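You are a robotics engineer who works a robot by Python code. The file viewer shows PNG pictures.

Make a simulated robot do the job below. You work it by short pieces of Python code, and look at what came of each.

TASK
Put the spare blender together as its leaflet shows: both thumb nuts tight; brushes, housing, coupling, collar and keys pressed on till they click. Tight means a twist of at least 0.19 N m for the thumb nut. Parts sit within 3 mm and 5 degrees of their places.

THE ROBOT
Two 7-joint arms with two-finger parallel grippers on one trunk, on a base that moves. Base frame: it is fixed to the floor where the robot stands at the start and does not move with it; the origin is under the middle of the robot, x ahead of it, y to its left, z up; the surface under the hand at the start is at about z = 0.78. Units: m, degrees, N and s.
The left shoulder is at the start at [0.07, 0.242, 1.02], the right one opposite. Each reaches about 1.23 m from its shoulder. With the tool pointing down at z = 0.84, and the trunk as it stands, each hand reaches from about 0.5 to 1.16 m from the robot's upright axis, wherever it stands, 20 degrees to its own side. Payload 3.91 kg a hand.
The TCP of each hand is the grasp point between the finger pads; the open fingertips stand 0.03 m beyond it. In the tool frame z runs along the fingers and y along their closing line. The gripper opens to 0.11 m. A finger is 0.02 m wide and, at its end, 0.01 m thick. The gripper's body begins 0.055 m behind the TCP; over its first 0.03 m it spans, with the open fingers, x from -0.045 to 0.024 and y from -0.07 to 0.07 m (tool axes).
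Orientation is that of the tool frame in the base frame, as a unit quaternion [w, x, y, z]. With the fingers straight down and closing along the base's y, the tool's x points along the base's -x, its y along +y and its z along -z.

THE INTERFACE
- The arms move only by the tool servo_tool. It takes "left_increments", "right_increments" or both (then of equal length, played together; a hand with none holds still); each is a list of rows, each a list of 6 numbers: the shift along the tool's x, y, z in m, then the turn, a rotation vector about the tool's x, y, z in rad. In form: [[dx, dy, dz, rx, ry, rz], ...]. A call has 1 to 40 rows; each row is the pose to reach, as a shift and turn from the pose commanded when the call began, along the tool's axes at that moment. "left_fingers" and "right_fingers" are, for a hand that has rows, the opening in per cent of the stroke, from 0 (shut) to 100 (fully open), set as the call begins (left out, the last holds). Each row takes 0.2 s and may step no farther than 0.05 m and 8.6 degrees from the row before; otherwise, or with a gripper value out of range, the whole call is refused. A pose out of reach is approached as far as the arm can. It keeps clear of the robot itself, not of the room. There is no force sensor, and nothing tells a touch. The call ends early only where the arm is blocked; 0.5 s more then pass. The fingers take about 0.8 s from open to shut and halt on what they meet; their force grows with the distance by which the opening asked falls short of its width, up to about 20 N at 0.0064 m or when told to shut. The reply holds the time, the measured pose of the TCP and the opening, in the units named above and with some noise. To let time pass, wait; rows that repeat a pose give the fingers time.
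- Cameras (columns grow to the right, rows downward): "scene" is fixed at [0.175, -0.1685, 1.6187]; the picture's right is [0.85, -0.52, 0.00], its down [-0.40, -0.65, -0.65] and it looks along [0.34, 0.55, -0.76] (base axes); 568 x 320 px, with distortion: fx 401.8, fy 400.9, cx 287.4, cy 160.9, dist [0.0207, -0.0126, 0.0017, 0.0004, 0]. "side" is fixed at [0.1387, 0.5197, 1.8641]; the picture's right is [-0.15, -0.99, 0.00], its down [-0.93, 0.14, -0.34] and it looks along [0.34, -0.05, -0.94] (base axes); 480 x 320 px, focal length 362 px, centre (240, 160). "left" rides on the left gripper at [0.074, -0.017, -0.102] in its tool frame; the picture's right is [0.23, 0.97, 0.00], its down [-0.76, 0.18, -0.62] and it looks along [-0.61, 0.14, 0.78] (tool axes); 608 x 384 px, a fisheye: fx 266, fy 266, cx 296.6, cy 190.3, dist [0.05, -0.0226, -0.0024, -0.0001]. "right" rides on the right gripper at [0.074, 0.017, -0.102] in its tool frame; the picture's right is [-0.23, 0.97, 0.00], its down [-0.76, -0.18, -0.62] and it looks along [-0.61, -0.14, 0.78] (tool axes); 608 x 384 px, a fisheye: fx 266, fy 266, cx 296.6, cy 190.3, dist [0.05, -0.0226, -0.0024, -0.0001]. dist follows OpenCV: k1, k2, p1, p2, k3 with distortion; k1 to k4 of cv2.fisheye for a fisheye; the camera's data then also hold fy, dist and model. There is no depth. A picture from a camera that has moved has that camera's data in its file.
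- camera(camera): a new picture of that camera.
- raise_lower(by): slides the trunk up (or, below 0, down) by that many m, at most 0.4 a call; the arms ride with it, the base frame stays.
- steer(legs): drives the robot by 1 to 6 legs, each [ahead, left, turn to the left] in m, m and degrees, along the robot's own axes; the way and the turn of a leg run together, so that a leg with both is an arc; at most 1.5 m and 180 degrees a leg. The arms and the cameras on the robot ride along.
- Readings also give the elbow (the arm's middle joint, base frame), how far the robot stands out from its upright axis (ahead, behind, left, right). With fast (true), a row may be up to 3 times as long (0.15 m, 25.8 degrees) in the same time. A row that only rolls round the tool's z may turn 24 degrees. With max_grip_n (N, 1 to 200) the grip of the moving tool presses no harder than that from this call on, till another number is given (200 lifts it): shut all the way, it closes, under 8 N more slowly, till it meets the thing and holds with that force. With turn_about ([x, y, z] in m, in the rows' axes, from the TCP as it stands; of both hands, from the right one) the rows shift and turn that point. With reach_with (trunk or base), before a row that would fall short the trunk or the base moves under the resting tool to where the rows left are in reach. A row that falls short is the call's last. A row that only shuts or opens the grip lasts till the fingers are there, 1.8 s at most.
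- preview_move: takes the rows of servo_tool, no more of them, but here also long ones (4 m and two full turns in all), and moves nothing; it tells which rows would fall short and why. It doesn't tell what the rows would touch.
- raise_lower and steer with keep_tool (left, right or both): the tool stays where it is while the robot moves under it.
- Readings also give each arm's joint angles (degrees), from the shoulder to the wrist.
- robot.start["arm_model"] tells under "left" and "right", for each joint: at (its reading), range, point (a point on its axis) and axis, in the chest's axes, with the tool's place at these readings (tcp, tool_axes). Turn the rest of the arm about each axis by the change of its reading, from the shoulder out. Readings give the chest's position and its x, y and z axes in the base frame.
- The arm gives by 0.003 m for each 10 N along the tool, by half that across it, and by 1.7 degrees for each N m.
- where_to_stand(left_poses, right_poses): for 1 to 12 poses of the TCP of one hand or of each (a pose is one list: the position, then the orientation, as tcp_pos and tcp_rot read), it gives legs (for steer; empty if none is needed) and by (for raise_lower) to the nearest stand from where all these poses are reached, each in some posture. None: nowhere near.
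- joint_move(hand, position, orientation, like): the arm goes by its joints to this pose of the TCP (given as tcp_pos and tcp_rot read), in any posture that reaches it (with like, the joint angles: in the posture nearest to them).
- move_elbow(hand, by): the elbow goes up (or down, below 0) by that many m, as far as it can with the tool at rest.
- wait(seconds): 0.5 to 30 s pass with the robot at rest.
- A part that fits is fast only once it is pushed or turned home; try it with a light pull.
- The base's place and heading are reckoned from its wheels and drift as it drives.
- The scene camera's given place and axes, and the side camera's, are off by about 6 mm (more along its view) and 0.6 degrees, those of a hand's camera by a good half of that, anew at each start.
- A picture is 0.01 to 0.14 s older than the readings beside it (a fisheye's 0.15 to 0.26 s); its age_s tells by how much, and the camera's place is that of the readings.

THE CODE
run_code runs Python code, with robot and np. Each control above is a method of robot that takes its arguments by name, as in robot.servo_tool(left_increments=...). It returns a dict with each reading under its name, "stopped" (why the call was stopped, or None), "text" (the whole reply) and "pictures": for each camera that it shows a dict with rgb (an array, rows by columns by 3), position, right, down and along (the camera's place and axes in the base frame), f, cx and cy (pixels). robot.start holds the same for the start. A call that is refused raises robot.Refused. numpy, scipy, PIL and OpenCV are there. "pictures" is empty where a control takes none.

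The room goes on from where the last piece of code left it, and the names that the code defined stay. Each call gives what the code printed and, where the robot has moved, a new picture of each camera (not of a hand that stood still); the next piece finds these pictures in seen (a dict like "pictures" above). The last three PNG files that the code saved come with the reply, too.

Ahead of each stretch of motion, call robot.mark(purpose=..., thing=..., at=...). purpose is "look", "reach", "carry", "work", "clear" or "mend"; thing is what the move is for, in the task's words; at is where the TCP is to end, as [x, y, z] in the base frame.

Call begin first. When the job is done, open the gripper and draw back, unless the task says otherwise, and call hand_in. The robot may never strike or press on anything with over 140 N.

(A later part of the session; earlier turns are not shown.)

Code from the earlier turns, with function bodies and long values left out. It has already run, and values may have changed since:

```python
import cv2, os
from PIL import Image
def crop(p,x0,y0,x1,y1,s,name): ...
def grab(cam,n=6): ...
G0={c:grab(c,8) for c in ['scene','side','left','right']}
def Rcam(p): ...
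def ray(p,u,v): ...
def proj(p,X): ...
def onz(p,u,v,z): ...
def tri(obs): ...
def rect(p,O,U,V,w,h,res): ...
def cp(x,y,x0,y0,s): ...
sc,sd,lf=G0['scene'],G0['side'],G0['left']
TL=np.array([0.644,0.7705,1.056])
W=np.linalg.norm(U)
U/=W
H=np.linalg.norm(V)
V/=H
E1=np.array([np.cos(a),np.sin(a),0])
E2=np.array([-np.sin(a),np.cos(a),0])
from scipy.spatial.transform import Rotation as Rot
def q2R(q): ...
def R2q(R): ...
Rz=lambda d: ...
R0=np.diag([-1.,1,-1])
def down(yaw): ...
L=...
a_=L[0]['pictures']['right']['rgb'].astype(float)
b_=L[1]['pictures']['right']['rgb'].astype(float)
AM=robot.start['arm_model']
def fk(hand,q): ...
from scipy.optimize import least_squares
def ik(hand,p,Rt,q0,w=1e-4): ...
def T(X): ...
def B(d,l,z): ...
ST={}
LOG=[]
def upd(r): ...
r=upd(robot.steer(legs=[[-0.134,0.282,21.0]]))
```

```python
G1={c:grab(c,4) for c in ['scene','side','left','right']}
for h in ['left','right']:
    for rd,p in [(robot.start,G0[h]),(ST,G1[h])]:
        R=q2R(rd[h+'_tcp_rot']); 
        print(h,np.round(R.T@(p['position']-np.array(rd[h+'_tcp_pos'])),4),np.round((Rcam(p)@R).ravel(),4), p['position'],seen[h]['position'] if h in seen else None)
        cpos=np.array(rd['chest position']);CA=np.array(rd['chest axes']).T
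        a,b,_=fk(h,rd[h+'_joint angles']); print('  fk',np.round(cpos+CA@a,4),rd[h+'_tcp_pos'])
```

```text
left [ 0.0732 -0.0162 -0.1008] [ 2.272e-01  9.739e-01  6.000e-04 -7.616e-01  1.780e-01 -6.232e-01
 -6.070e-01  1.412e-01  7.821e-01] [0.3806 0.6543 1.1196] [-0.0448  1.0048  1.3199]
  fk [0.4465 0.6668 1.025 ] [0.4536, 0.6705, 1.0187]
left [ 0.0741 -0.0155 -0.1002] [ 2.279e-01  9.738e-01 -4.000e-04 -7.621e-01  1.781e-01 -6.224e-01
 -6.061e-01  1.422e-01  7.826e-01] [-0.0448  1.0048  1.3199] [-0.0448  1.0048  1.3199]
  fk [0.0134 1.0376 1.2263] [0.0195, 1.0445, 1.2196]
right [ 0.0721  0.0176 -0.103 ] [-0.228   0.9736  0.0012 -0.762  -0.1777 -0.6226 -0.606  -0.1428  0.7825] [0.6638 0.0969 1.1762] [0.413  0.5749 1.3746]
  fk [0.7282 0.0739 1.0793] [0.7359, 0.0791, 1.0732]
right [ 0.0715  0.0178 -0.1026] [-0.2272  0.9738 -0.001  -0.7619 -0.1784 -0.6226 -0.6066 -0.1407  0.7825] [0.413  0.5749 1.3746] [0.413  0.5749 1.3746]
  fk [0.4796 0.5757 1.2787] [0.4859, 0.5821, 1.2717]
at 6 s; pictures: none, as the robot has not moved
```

```python
from scipy.spatial.transform import Slerp
import pickle
def mount(h):
    s=1 if h=='right' else -1
    al=np.array([-0.6063,-0.1415*s,0.7825]); al/=np.linalg.norm(al)
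    rt=np.array([-0.1415*s,0.6063,0]); rt/=np.linalg.norm(rt)
    return np.array([rt,np.cross(al,rt),al]), np.array([0.074,0.0173*s,-0.102])
def ortho(M):
    u,_,vt=np.linalg.svd(M); return u@vt
def toolpose(h,p):
    M,c=mount(h); R=ortho(Rcam(p).T@M); return np.array(p['position'])-R@c,R
def meas(h):
    return toolpose(h,robot.camera(camera=h)['pictures'][h])
TH=21.0
RT=Rz(TH)   # table -> base
def ori(yaw=0,pitch=0,roll=0):
    # yaw about vertical (table frame), pitch>0: fingers lean forward (along tool -x), roll>0: fingers lean to tool +y
    return RT@Rz(yaw)@Rot.from_euler('y',-pitch,degrees=True).as_matrix()@Rot.from_euler('x',roll,degrees=True).as_matrix()@R0
def desc(p,R):
    M=RT.T@R@R0.T
    e=Rot.from_matrix(M).as_euler('ZYX',degrees=True)
    return 'd %.4f l %.4f z %.4f yaw %.2f pitch %.2f roll %.2f'%(*T(p),e[0],-e[1],e[2])
CMD={h:meas(h) for h in ['left','right']}
MEAS=dict(CMD)
def rv(R): return Rot.from_matrix(R).as_rotvec()
def rm(v): return Rot.from_rotvec(v).as_matrix()
def mkpath(start,wps,v=0.04,w=7.0,rnd=0.03,vend=None,wz=20.):
    # wps: list of (p,R[,vmax]); returns list of (p,R), corners rounded, eased
    P=[start[0]]+[np.array(x[0],float) for x in wps]; Rs=[start[1]]+[x[1] for x in wps]
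    vs=[(x[2] if len(x)>2 else v) for x in wps]
    dur=[]
    for i in range(len(wps)):
        r=rv(Rs[i].T@Rs[i+1]); dist=np.linalg.norm(P[i+1]-P[i])
        pure=dist<1e-4 and np.linalg.norm(r[:2])<1e-4
        dur.append(max(dist/vs[i],np.degrees(np.linalg.norm(r))/(wz if pure else w),1e-3))
    t=np.r_[0,np.cumsum(dur)]
    rvs=[rv(Rs[i].T@Rs[i+1]) for i in range(len(wps))]
    def at(s):
        s=min(max(s,0),t[-1]); i=min(np.searchsorted(t,s,side='right')-1,len(wps)-1); f=(s-t[i])/dur[i]
        return P[i]+(P[i+1]-P[i])*f, Rs[i]@rm(rvs[i]*f)
    hw=0.75 if t[-1]>1.5 else 0.0
    n=int(np.ceil(t[-1]+2*hw-1e-6)); n=max(n,1); out=[]
    for k in range(1,n+1):
        s=-hw+(t[-1]+2*hw)*k/n
        ss=[at(s+x) for x in np.linspace(-hw,hw,7)]
        out.append((np.mean([x[0] for x in ss],0),ortho(np.mean([x[1] for x in ss],0))))
    out[-1]=(P[-1],Rs[-1])
    return out
def torows(h,path):
    p0,Rc=CMD[h]; return [[float(x) for x in np.r_[Rc.T@(p-p0),rv(Rc.T@R)]] for p,R in path]
def send(paths,fingers={},verbose=True,**kw):
    n=max(len(p) for p in paths.values()); res=None
    paths={h:p+[p[-1]]*(n-len(p)) for h,p in paths.items()}
    for k in range(0,n,40):
        a={}
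        for h,p in paths.items():
            a[h+'_increments']=torows(h,p[k:k+40])
            if h in fingers: a[h+'_fingers']=float(fingers[h])
        res=upd(robot.servo_tool(**a,**kw))
        for h,p in paths.items(): CMD[h]=p[k:k+40][-1]
        if res['stopped']: print('STOPPED',res['text']); break
    for h in paths:
        MEAS[h]=meas(h)
        if verbose: print(h,'t %.1f'%ST['time_s'],desc(*MEAS[h]),'w %.4f'%ST[h+'_grip_width'],'| meas-cmd mm',np.round(1e3*T(MEAS[h][0]-CMD[h][0]),2),'deg',np.round(np.degrees(T(rv(MEAS[h][1]@CMD[h][1].T))),2),'q',np.round(ST[h+'_joint angles']).astype(int))
    return res
OFF={h:(np.zeros(3),np.eye(3)) for h in ['left','right']}
def setoff(h): OFF[h]=(MEAS[h][0]-CMD[h][0],MEAS[h][1]@CMD[h][1].T)
def plan(h,wps,**kw):
    o,Ro=OFF[h]
    return mkpath(CMD[h],[(np.array(x[0])-o,Ro.T@x[1])+tuple(x[2:]) for x in wps],**kw)
def go(h,wps,f=None,free=True,purpose=None,thing=None,skw={},**kw):
    if purpose: robot.mark(purpose=purpose,thing=thing,at=[round(float(x),4) for x in wps[-1][0]])
    r=send({h:plan(h,wps,**kw)},{h:f} if f is not None else {},**skw)
    if free and not r['stopped']: setoff(h)
    return r
def prev(h,wps,**kw):
    return robot.preview_move(**{h+'_increments':torows(h,plan(h,wps,**kw))[:40]})['text']
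PICS={}
def snap(name,h,n=4):
    p=grab(h,n); p['hand']=h
    if h in('left','right'): p['tool']=toolpose(h,p); p['w']=ST[h+'_grip_width']; p['tcpread']=ST[h+'_tcp_pos']
    PICS[name]=p; return p
for h in ['left','right']:
    print(h,desc(*CMD[h])); G1[h]['hand']=h; G1[h]['tool']=toolpose(h,G1[h]); PICS[h[0]+'0']=G1[h]
Rl=ori(8,27)
pl=B(0.655,0.30,1.085)-Rl@mount('right')[1]
print(T(pl))
print(prev('right',[(pl,Rl)]))
```

```text
left d 0.3924 l 0.9700 z 1.2177 yaw -1.15 pitch -0.13 roll 0.04
right d 0.6648 l 0.3699 z 1.2723 yaw -1.19 pitch -0.23 roll -0.02
[0.76855688 0.29848936 1.02771263]
every row is in reach
at 6 s; pictures: scene, side
```

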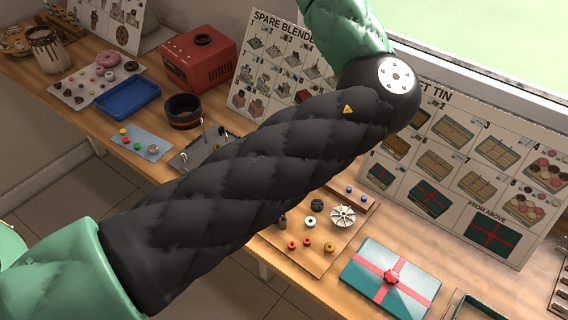

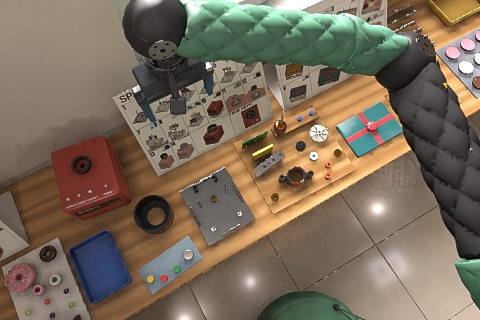

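```python
Rl=ori(8,27)
pl=B(0.645,0.255,1.085)-Rl@mount('right')[1]
r=go('right',[(pl,Rl)],purpose='look',thing='leaflet')
print(r['text'], r['pictures'].keys())
p=snap('r1','right',8)
im=rect(p,TL-0.02*U-0.01*V,U,V,W+.04,H+.02,0.0003)
Image.fromarray(np.clip(im*1.5,0,255).astype(np.uint8)).save('a.png')
```

```text
right t 8.6 d 0.7558 l 0.2531 z 1.0321 yaw 7.98 pitch 27.20 roll -0.33 w 0.1101 | meas-cmd mm [-2.78 -0.41  4.38] deg [-0.26 -0.24 -0.17] q [ 84  34 -84 105  61 -81  63]
time_s: 8.6
left_tcp_pos: [0.0164, 1.0464, 1.2185]
left_tcp_rot: [0.0, -0.172, 0.985, -0.001]
left_grip_width: 0.11
left_joint angles: [-61.1, 79.1, 88.7, 118.3, 98.4, -116.1, 19.3]
left_elbow: [-0.4354, 0.9968, 1.1894]
right_tcp_pos: [0.6142, 0.5071, 1.0311]
right_tcp_rot: [0.227, -0.243, 0.941, 0.057]
right_grip_width: 0.1101
right_joint angles: [83.7, 33.8, -83.7, 104.9, 61.3, -81.1, 62.7]
right_elbow: [0.4957, -0.0421, 1.1712]
right joints allow a turn about the tool's z of: [150.0, -240.0]
trunk travel left (down, up): [-0.664, 0.276]
robot x, y, heading: [-0.1801, 0.2611, 19.9]
stands out: [0.863, 0.27, 0.859, 0.589]
chest position: [-0.1759, 0.2671, 1.2197]
chest axes: [[0.9407, 0.3392, -0.0071], [-0.3392, 0.9407, -0.0034], [0.0056, 0.0056, 1.0]] dict_keys([])
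at 9 s; pictures: scene, right, side, a.png
```

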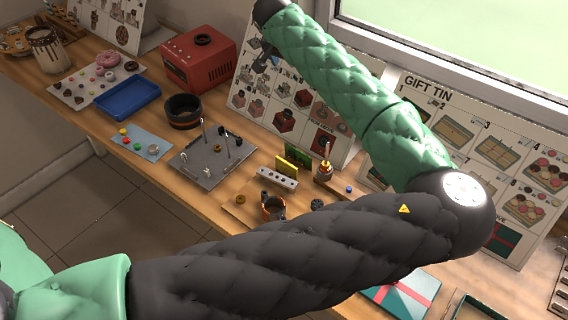

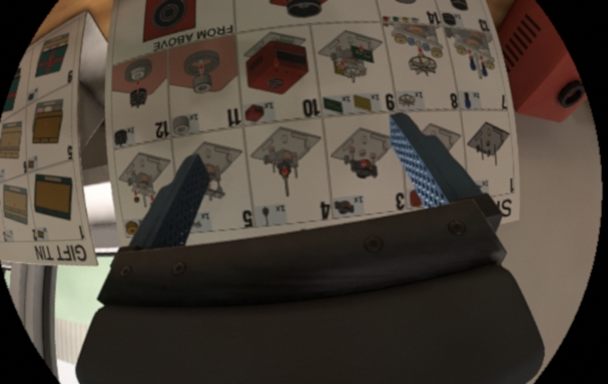

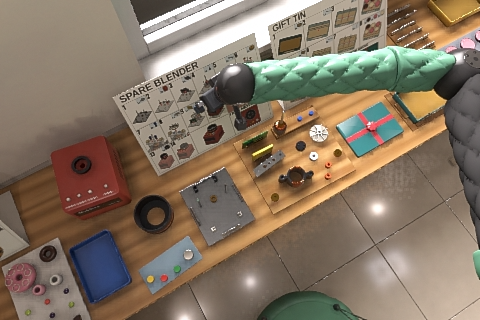

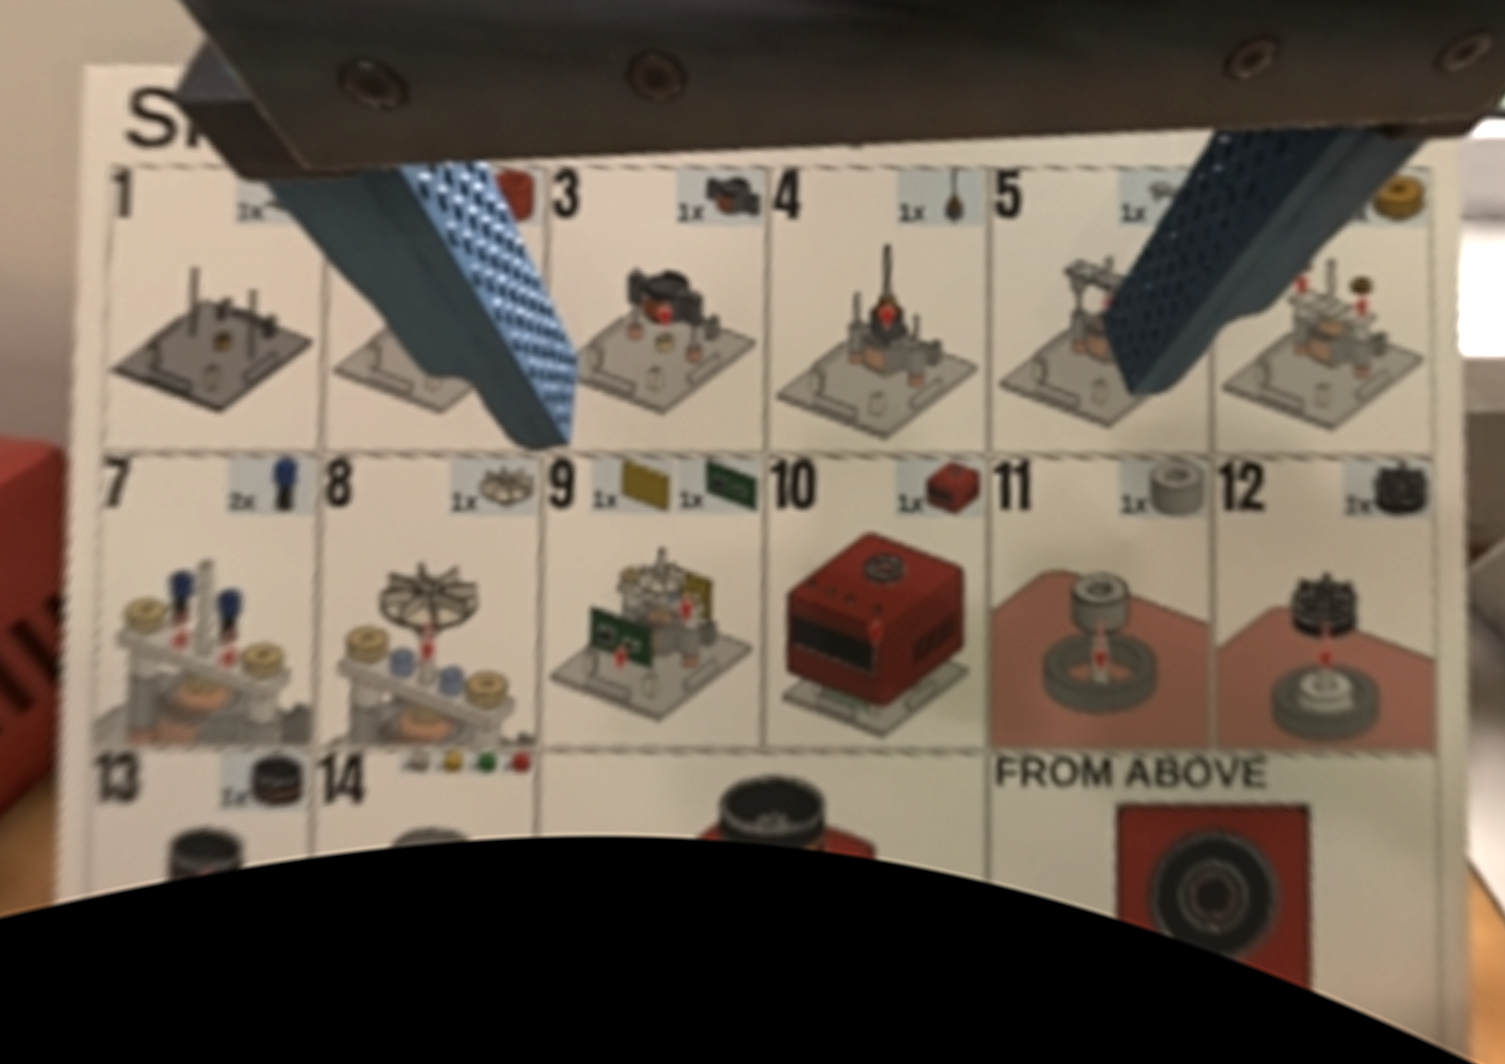

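```python
r=go('right',[(B(0.60,0.365,0.965),ori(10))],purpose='reach',thing='spacer')
p=snap('r2','right',6)
def show(p,name='a.png',s=2,box=None,g=1.3,rot=True):
    im=p['rgb'] if isinstance(p,dict) else p
    if box: im=im[box[1]:box[3],box[0]:box[2]]
    im=cv2.resize(im,None,fx=s,fy=s,interpolation=cv2.INTER_CUBIC)
    im=np.clip(255*(im/255.)**(1/g),0,255).astype(np.uint8)
    Image.fromarray(im).save(name)
show(p,s=2.5,box=(0,0,608,260))
```

```text
right t 10.5 d 0.5995 l 0.3656 z 0.9624 yaw 9.89 pitch 0.14 roll 0.23 w 0.1101 | meas-cmd mm [-3.26  0.14  1.8 ] deg [-0.02 -0.34 -0.28] q [ 80  24 -85 108  81 -93  72]
at 10 s; pictures: scene, right, side, a.png
```

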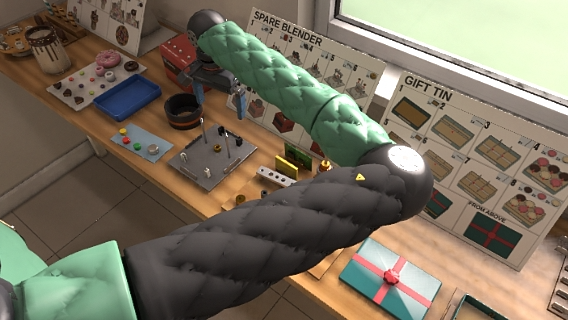

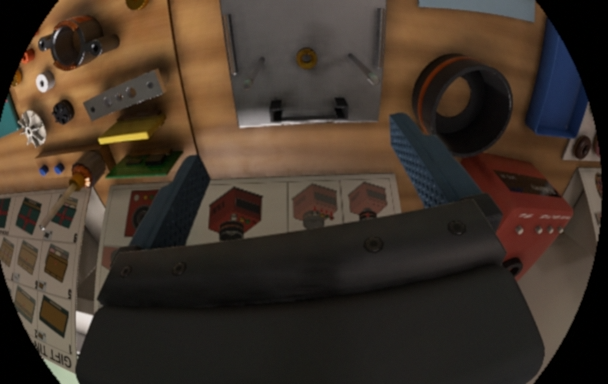

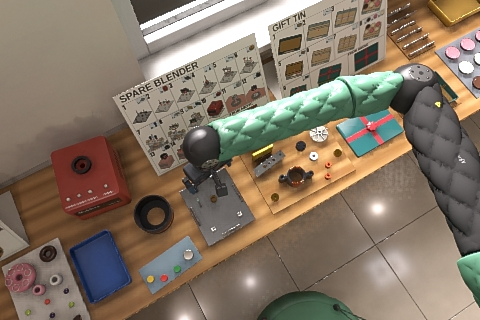

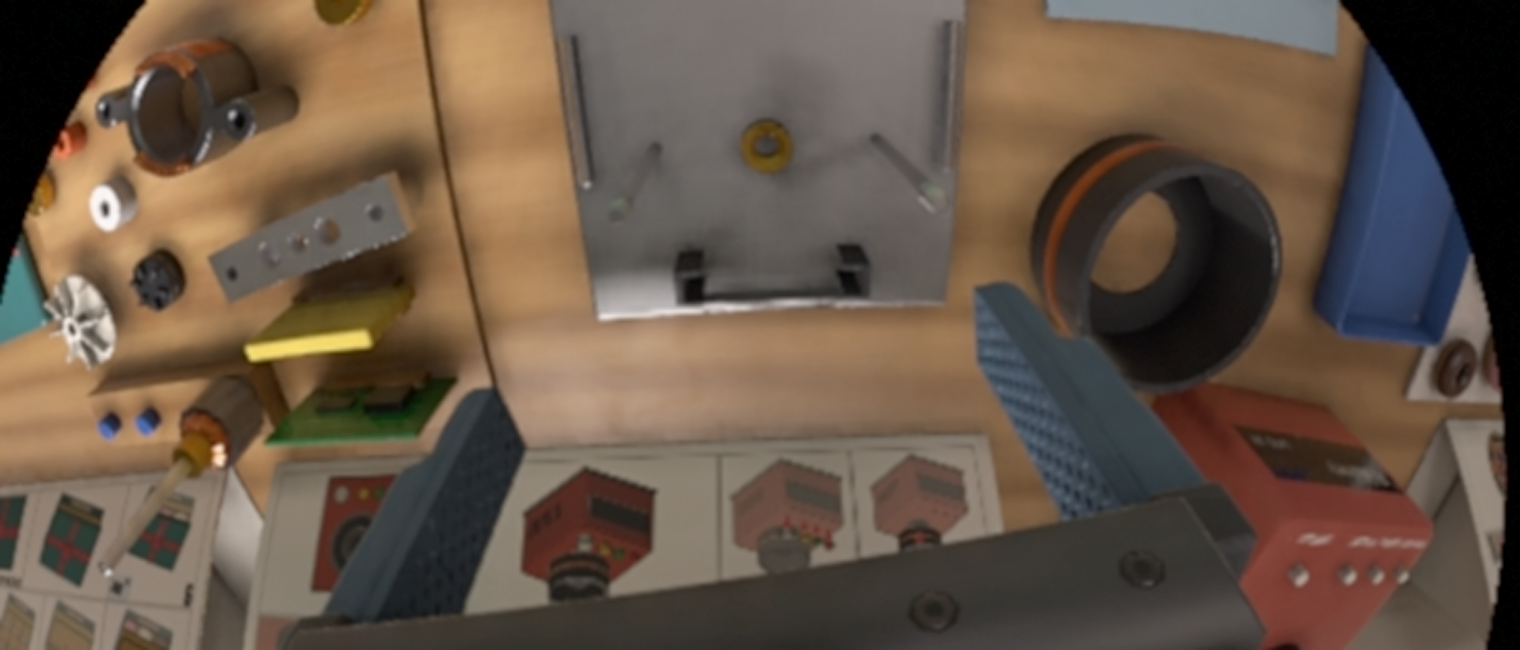

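```python
r=go('right',[(B(0.535,0.22,0.935),ori(-10))],f=32,purpose='reach',thing='spacer')
p=snap('r3','right',6)
show(p,s=2.5,box=(0,0,608,260))
```

```text
right t 12.1 d 0.5398 l 0.2204 z 0.9375 yaw -9.80 pitch -0.32 roll -0.33 w 0.0349 | meas-cmd mm [1.58 0.53 4.29] deg [-0.29  0.03 -0.07] q [ 77  40 -85 122  79 -92  90]
at 12 s; pictures: scene, right, side, a.png
```

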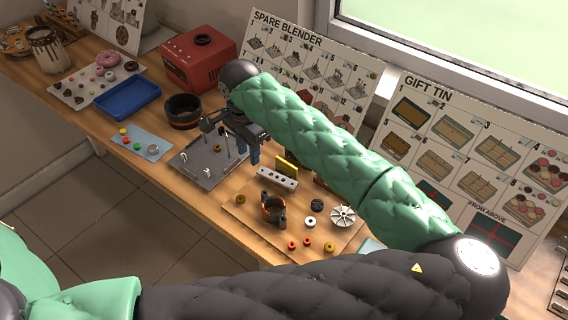

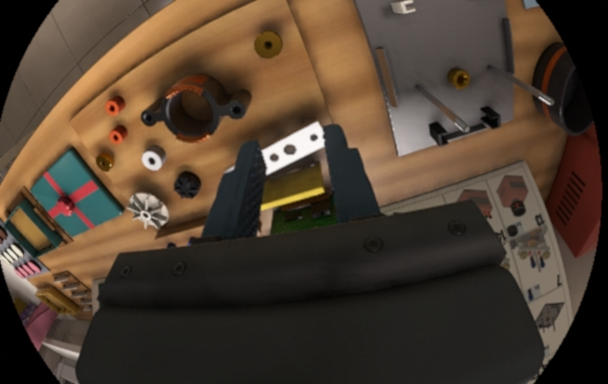

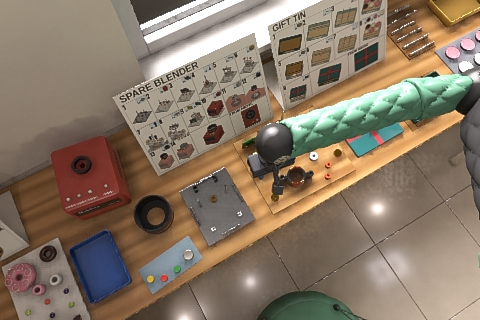

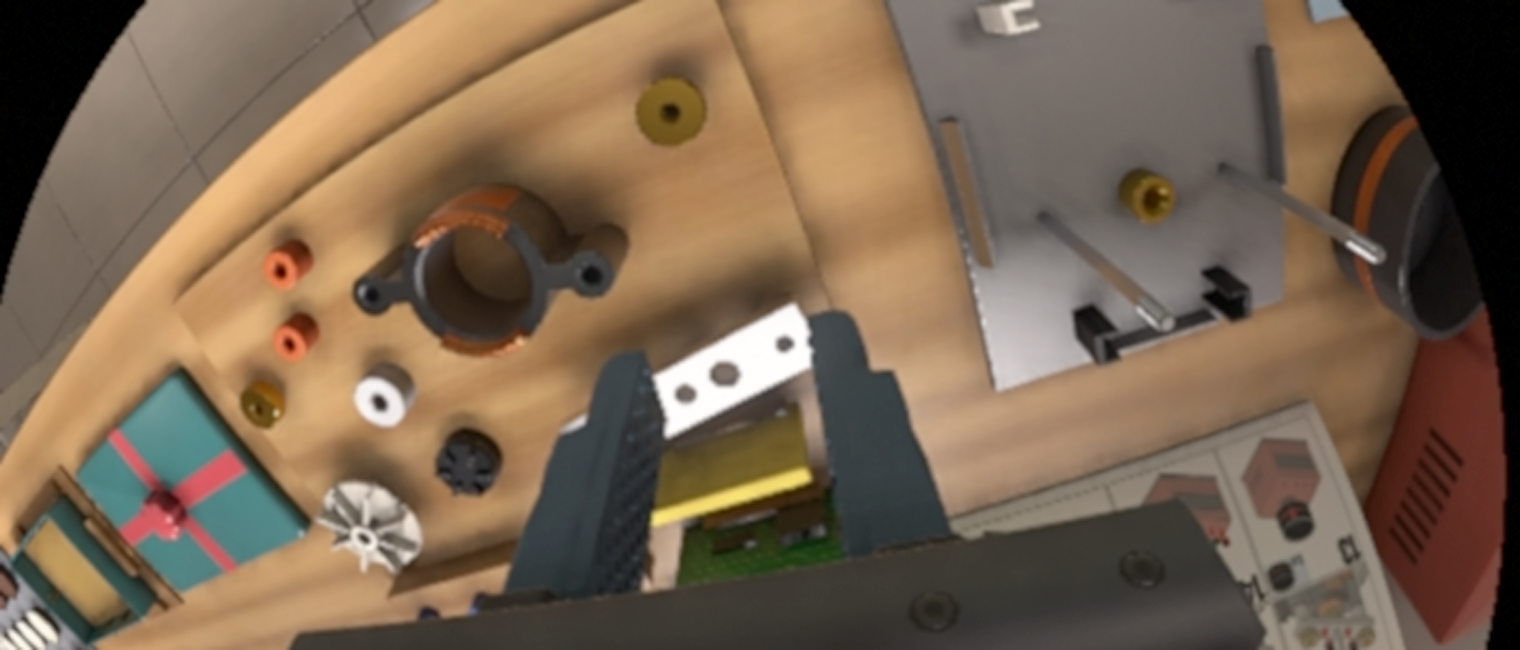

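```python
for n in ['r1','r2','r3']:
    p=PICS[n]; print(n, np.round(1e3*p['tool'][1].T@(np.array(p['tcpread'])-p['tool'][0]),2))
for l in LOG: print(l['time_s'],l['robot x, y, heading'],l['chest position'],l['chest axes'][2],l['right_tcp_pos'],l['left_tcp_pos'])
print(desc(*meas('left')),desc(*meas('right')))
f=lambda x,y: cp(x,y,0,0,2.5)
r2,r3=PICS['r2'],PICS['r3']
for n,a,b in [('bush',(767,147),(1156,199)),('studR base',(656,147),(1043,214)),('studL base',(874,137),(1222,167)),('studR tip',(618,212),(1165,324)),('studL tip',(932,203),(1378,255)),('ear L',(238,121),(591,274)),('ear R',(106,109),(372,294)),('sleeve',(105,207),(379,402)),('bridge L',(376,213),(784,344)),('fan',(72,329),(364,537)),('plate cR',(598,319),(997,390))]:
    X,e=tri([(r2,*f(*a)),(r3,*f(*b))]); print(n,np.round(T(X),4),e)
```

```text
r1 [0.99 0.32 0.61]
r2 [ 1.14 -0.74 -0.09]
r3 [ 3.18 -0.6   0.61]
3.1 [-0.0005, 0.0024, -0.0] [0.0095, 0.0051, 1.2178] [0.0076, 0.0048, 1.0] [0.7369, 0.0794, 1.2725] [0.4548, 0.6722, 1.2162]
5.8 [-0.1805, 0.2615, 20.0] [-0.1745, 0.2682, 1.2179] [0.0064, 0.0062, 1.0] [0.4859, 0.5821, 1.2717] [0.0195, 1.0445, 1.2196]
8.6 [-0.1801, 0.2611, 19.9] [-0.1759, 0.2671, 1.2197] [0.0056, 0.0056, 1.0] [0.6142, 0.5071, 1.0311] [0.0164, 1.0464, 1.2185]
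10.5 [-0.1801, 0.2611, 19.9] [-0.1749, 0.2684, 1.2174] [0.0052, 0.0064, 1.0] [0.4281, 0.5549, 0.9625] [0.0164, 1.0462, 1.2187]
12.1 [-0.1801, 0.2612, 19.9] [-0.1753, 0.2667, 1.2171] [0.005, 0.0051, 1.0] [0.422, 0.398, 0.9369] [0.0168, 1.0465, 1.2168]
d 0.3923 l 0.9696 z 1.2178 yaw -1.11 pitch -0.13 roll -0.15 d 0.5398 l 0.2204 z 0.9375 yaw -9.80 pitch -0.32 roll -0.33
bush [0.573  0.3763 0.8085] [array([-0.7,  1.7]), array([ 0.3, -1.7])]
studR base [0.5725 0.3331 0.7931] [array([-0.5,  1.4]), array([ 0.2, -1.5])]
studL base [0.5727 0.419  0.7949] [array([-0.9,  1.9]), array([ 0.4, -1.9])]
studR tip [0.5735 0.3328 0.8878] [array([-1.4,  3.3]), array([ 0.7, -3.4])]
studL tip [0.5736 0.418  0.8889] [array([-0.9,  1.9]), array([ 0.4, -1.7])]
ear L [0.5227 0.1713 0.8276] [array([-0.4,  1.1]), array([ 0.1, -1.3])]
ear R [0.4907 0.0931 0.829 ] [array([-0.5,  1.3]), array([ 0.1, -1.6])]
sleeve [0.5353 0.046  0.8084] [array([-0.4,  1.1]), array([ 0.1, -1.3])]
bridge L [0.5768 0.2206 0.8201] [array([-0.5,  1.4]), array([ 0.2, -1.6])]
fan [ 0.5894 -0.008   0.8226] [array([-0.2,  0.5]), array([ 0. , -0.6])]
plate cR [0.6471 0.2978 0.7919] [array([-0.4,  1. ]), array([ 0.1, -1.1])]
at 12 s; pictures: none, as the robot has not moved
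```

```python
ref=cv2.cvtColor(r3['rgb'],cv2.COLOR_RGB2GRAY).astype(np.float32)
for i in range(4):
    upd(robot.wait(seconds=0.5))
    p=grab('right',2); tp=toolpose('right',p)
    g=cv2.cvtColor(p['rgb'],cv2.COLOR_RGB2GRAY).astype(np.float32)
    Wm=np.eye(2,3,dtype=np.float32); cv2.findTransformECC(ref[20:140,100:500],g[20:140,100:500],Wm,cv2.MOTION_TRANSLATION)
    print(desc(*tp),'| read',desc(np.array(ST['right_tcp_pos']),q2R(ST['right_tcp_rot'])),ST['right_joint angles'],np.round(Wm[:,2],2))
    print('   left',desc(*meas('left')))
```

```text
d 0.5378 l 0.2206 z 0.9371 yaw -9.69 pitch -0.38 roll -0.36 | read d 0.5366 l 0.2183 z 0.9371 yaw -9.64 pitch -0.38 roll -0.31 [76.8, 40.5, -85.3, 122.1, 79.5, -92.1, 89.5] [ 0.33 -0.11]
   left d 0.3927 l 0.9702 z 1.2183 yaw -1.20 pitch -0.05 roll -0.06
d 0.5374 l 0.2206 z 0.9368 yaw -9.68 pitch -0.37 roll -0.36 | read d 0.5361 l 0.2183 z 0.9368 yaw -9.64 pitch -0.38 roll -0.31 [76.8, 40.6, -85.3, 122.2, 79.4, -92.1, 89.6] [0.18 0.05]
   left d 0.3927 l 0.9704 z 1.2182 yaw -1.19 pitch -0.06 roll -0.07
d 0.5374 l 0.2207 z 0.9368 yaw -9.68 pitch -0.38 roll -0.36 | read d 0.5362 l 0.2184 z 0.9368 yaw -9.64 pitch -0.38 roll -0.31 [76.8, 40.6, -85.3, 122.2, 79.4, -92.1, 89.6] [0.41 0.32]
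   left d 0.3928 l 0.9705 z 1.2181 yaw -1.19 pitch -0.06 roll -0.08
d 0.5374 l 0.2207 z 0.9368 yaw -9.68 pitch -0.39 roll -0.36 | read d 0.5362 l 0.2184 z 0.9368 yaw -9.64 pitch -0.38 roll -0.31 [76.8, 40.6, -85.3, 122.2, 79.4, -92.1, 89.6] [0.4  0.37]
   left d 0.3928 l 0.9705 z 1.2181 yaw -1.19 pitch -0.06 roll -0.07
at 14 s; pictures: scene, side
```

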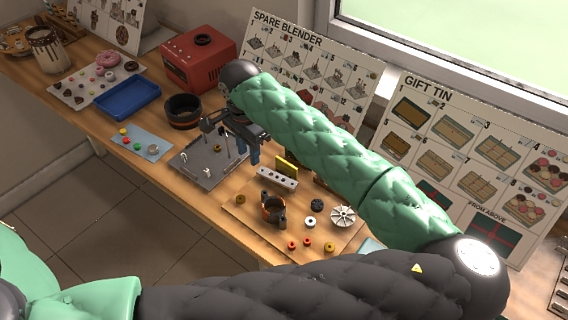

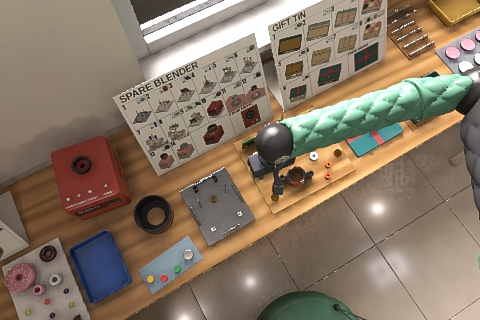

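```python
MEAS['right']=meas('right'); setoff('right')
r3=snap('r3','right',8)
PICS['r1']['loose']=True; PICS['r2']['loose']=True; PICS['r0']['loose']=True; PICS['l0']['loose']=True
show(r3,'a.png',7,(365,0,570,165))
show(r3,'b.png',7,(85,20,295,200))
show(r2,'c.png',8,(215,0,395,140))
```

```text
at 14 s; pictures: a.png, b.png, c.png
```

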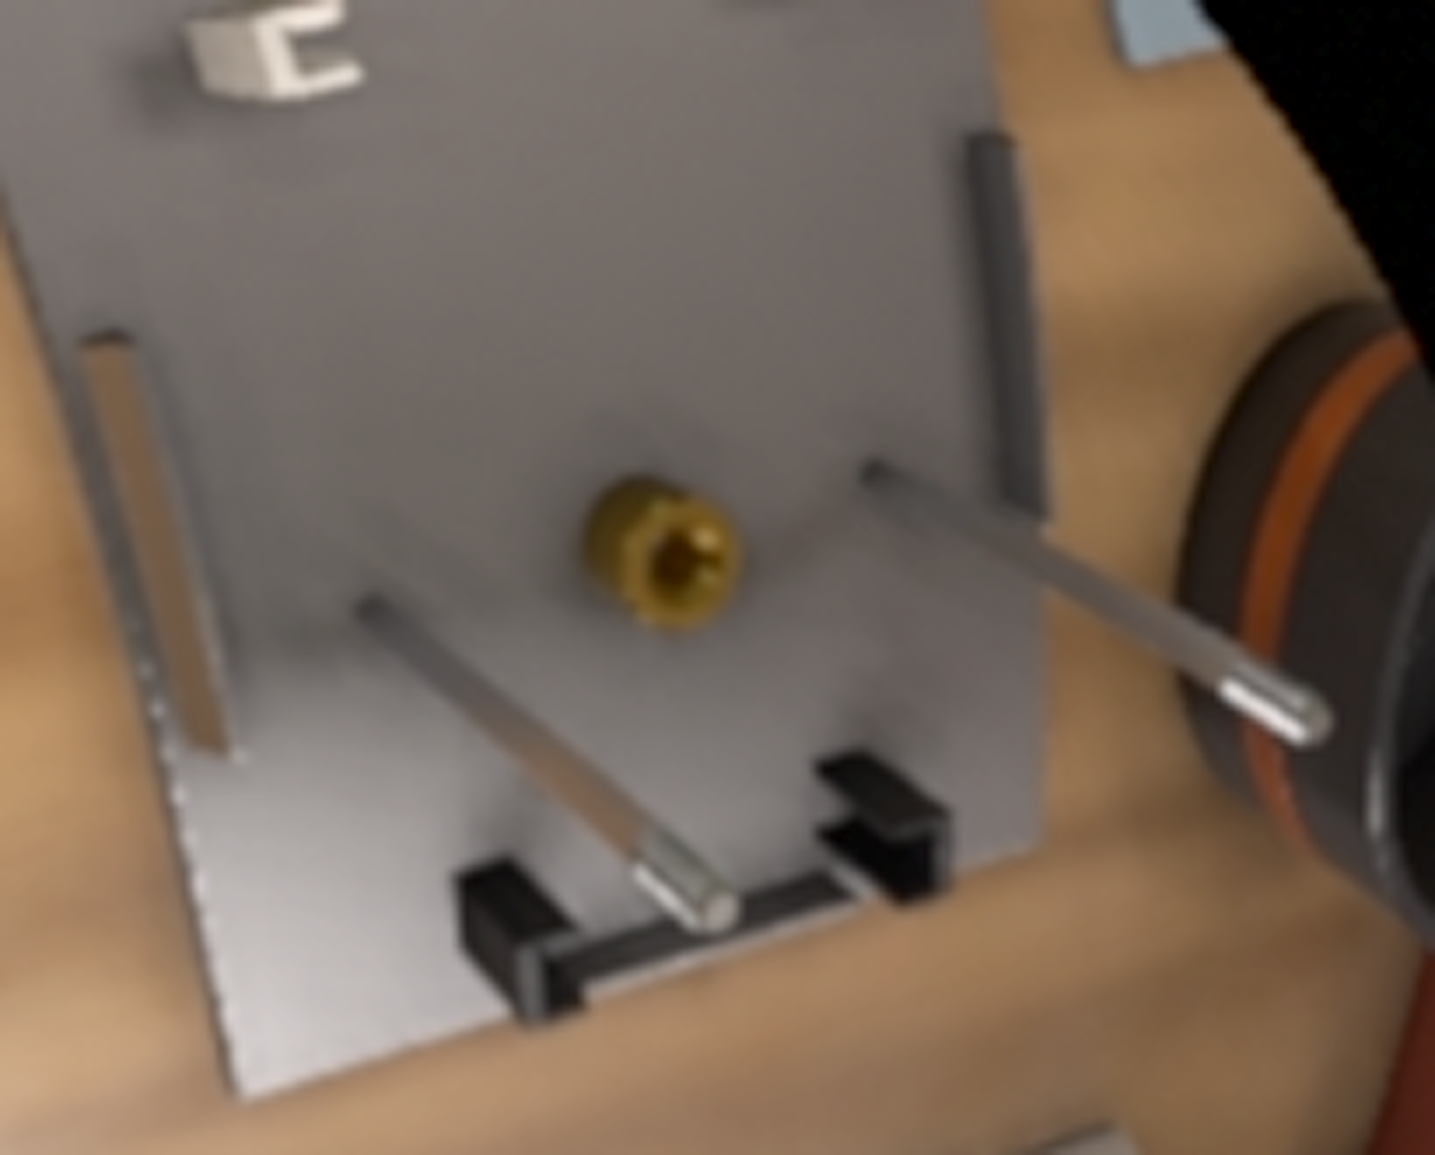

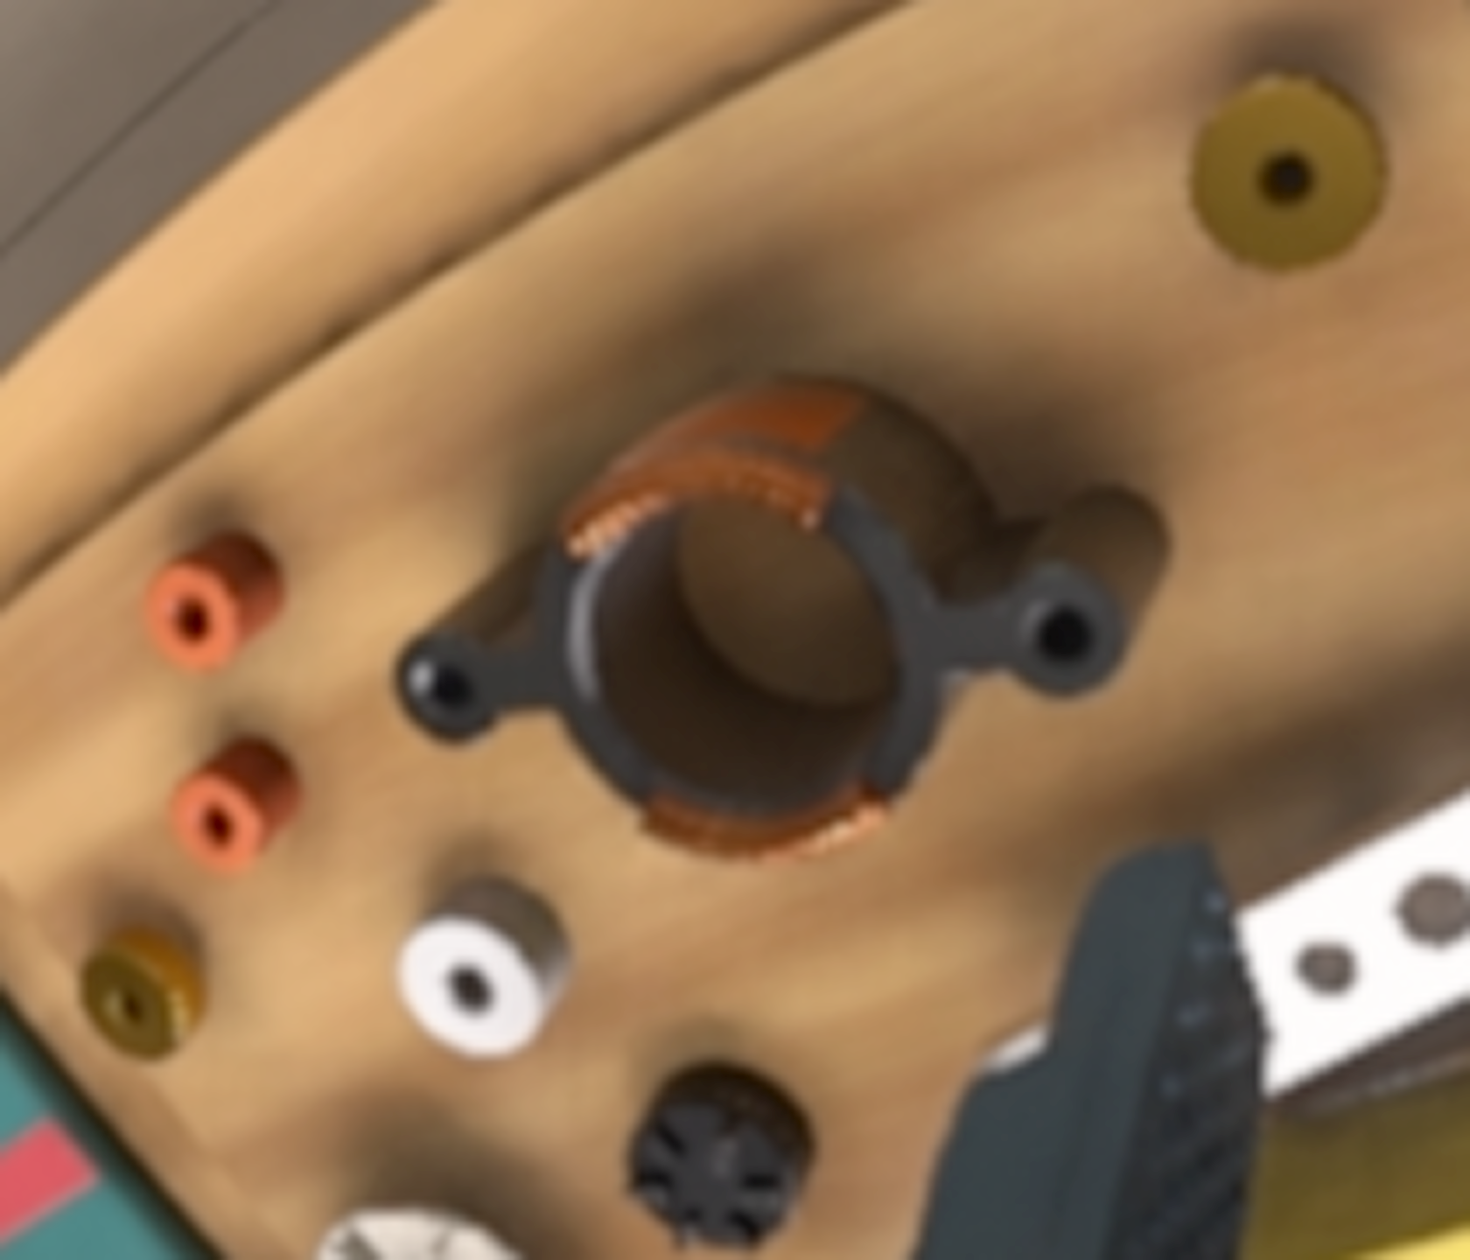

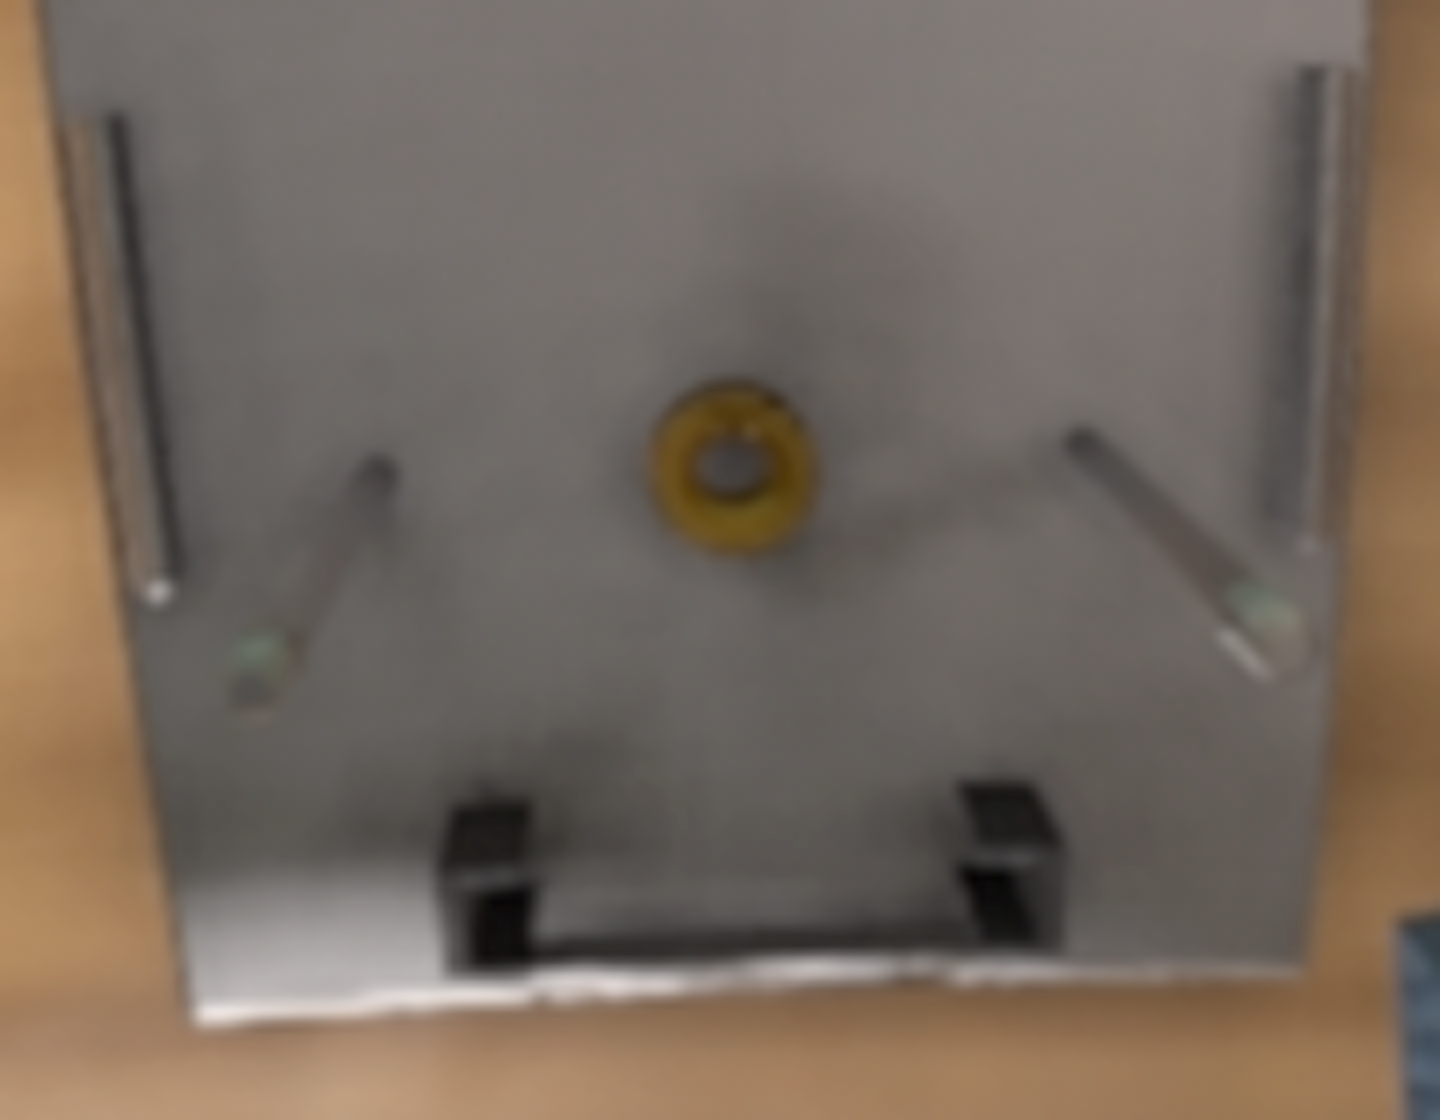

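```python
def settle(h,t=1.0):
    upd(robot.wait(seconds=t)); MEAS[h]=meas(h)
def gos(h,wps,name=None,n=6,free=True,t=1.0,**kw):
    r=go(h,wps,free=False,skw=dict(kw.pop('skw',{}),verbose=False),**kw)
    settle(h,t)
    print(h,'t %.1f'%ST['time_s'],desc(*MEAS[h]),'w %.4f'%ST[h+'_grip_width'],'| err mm',np.round(1e3*T(MEAS[h][0]-np.array(wps[-1][0])),2),'deg',np.round(np.degrees(T(rv(MEAS[h][1]@wps[-1][1].T))),2),'off',np.round(1e3*T(MEAS[h][0]-CMD[h][0]),1),'q',np.round(ST[h+'_joint angles']).astype(int))
    if free and not r['stopped']: setoff(h)
    if name: return snap(name,h,n)
f=lambda x,y: cp(x,y,85,20,7)
s1=onz(r3,*f(193,616),0.804); s2=onz(r3,*f(217,822),0.804); print(T(s1),T(s2))
p=gos('right',[(s1+np.array([0,0,0.062]),ori(-30))],'r4',purpose='reach',thing='spacer')
show(p,s=2.5,box=(0,0,608,260))
```

```text
[0.4606432  0.03988594 0.804     ] [0.4898232  0.01845745 0.804     ]
right t 17.5 d 0.4617 l 0.0373 z 0.8678 yaw -29.81 pitch 0.22 roll 0.36 w 0.0349 | err mm [ 1.03 -2.63  1.78] deg [ 0.2  -0.37  0.19] off [ 0.2 -1.8  5.4] q [ 68  64 -86 132  71 -84  98]
at 18 s; pictures: scene, right, side, a.png
```

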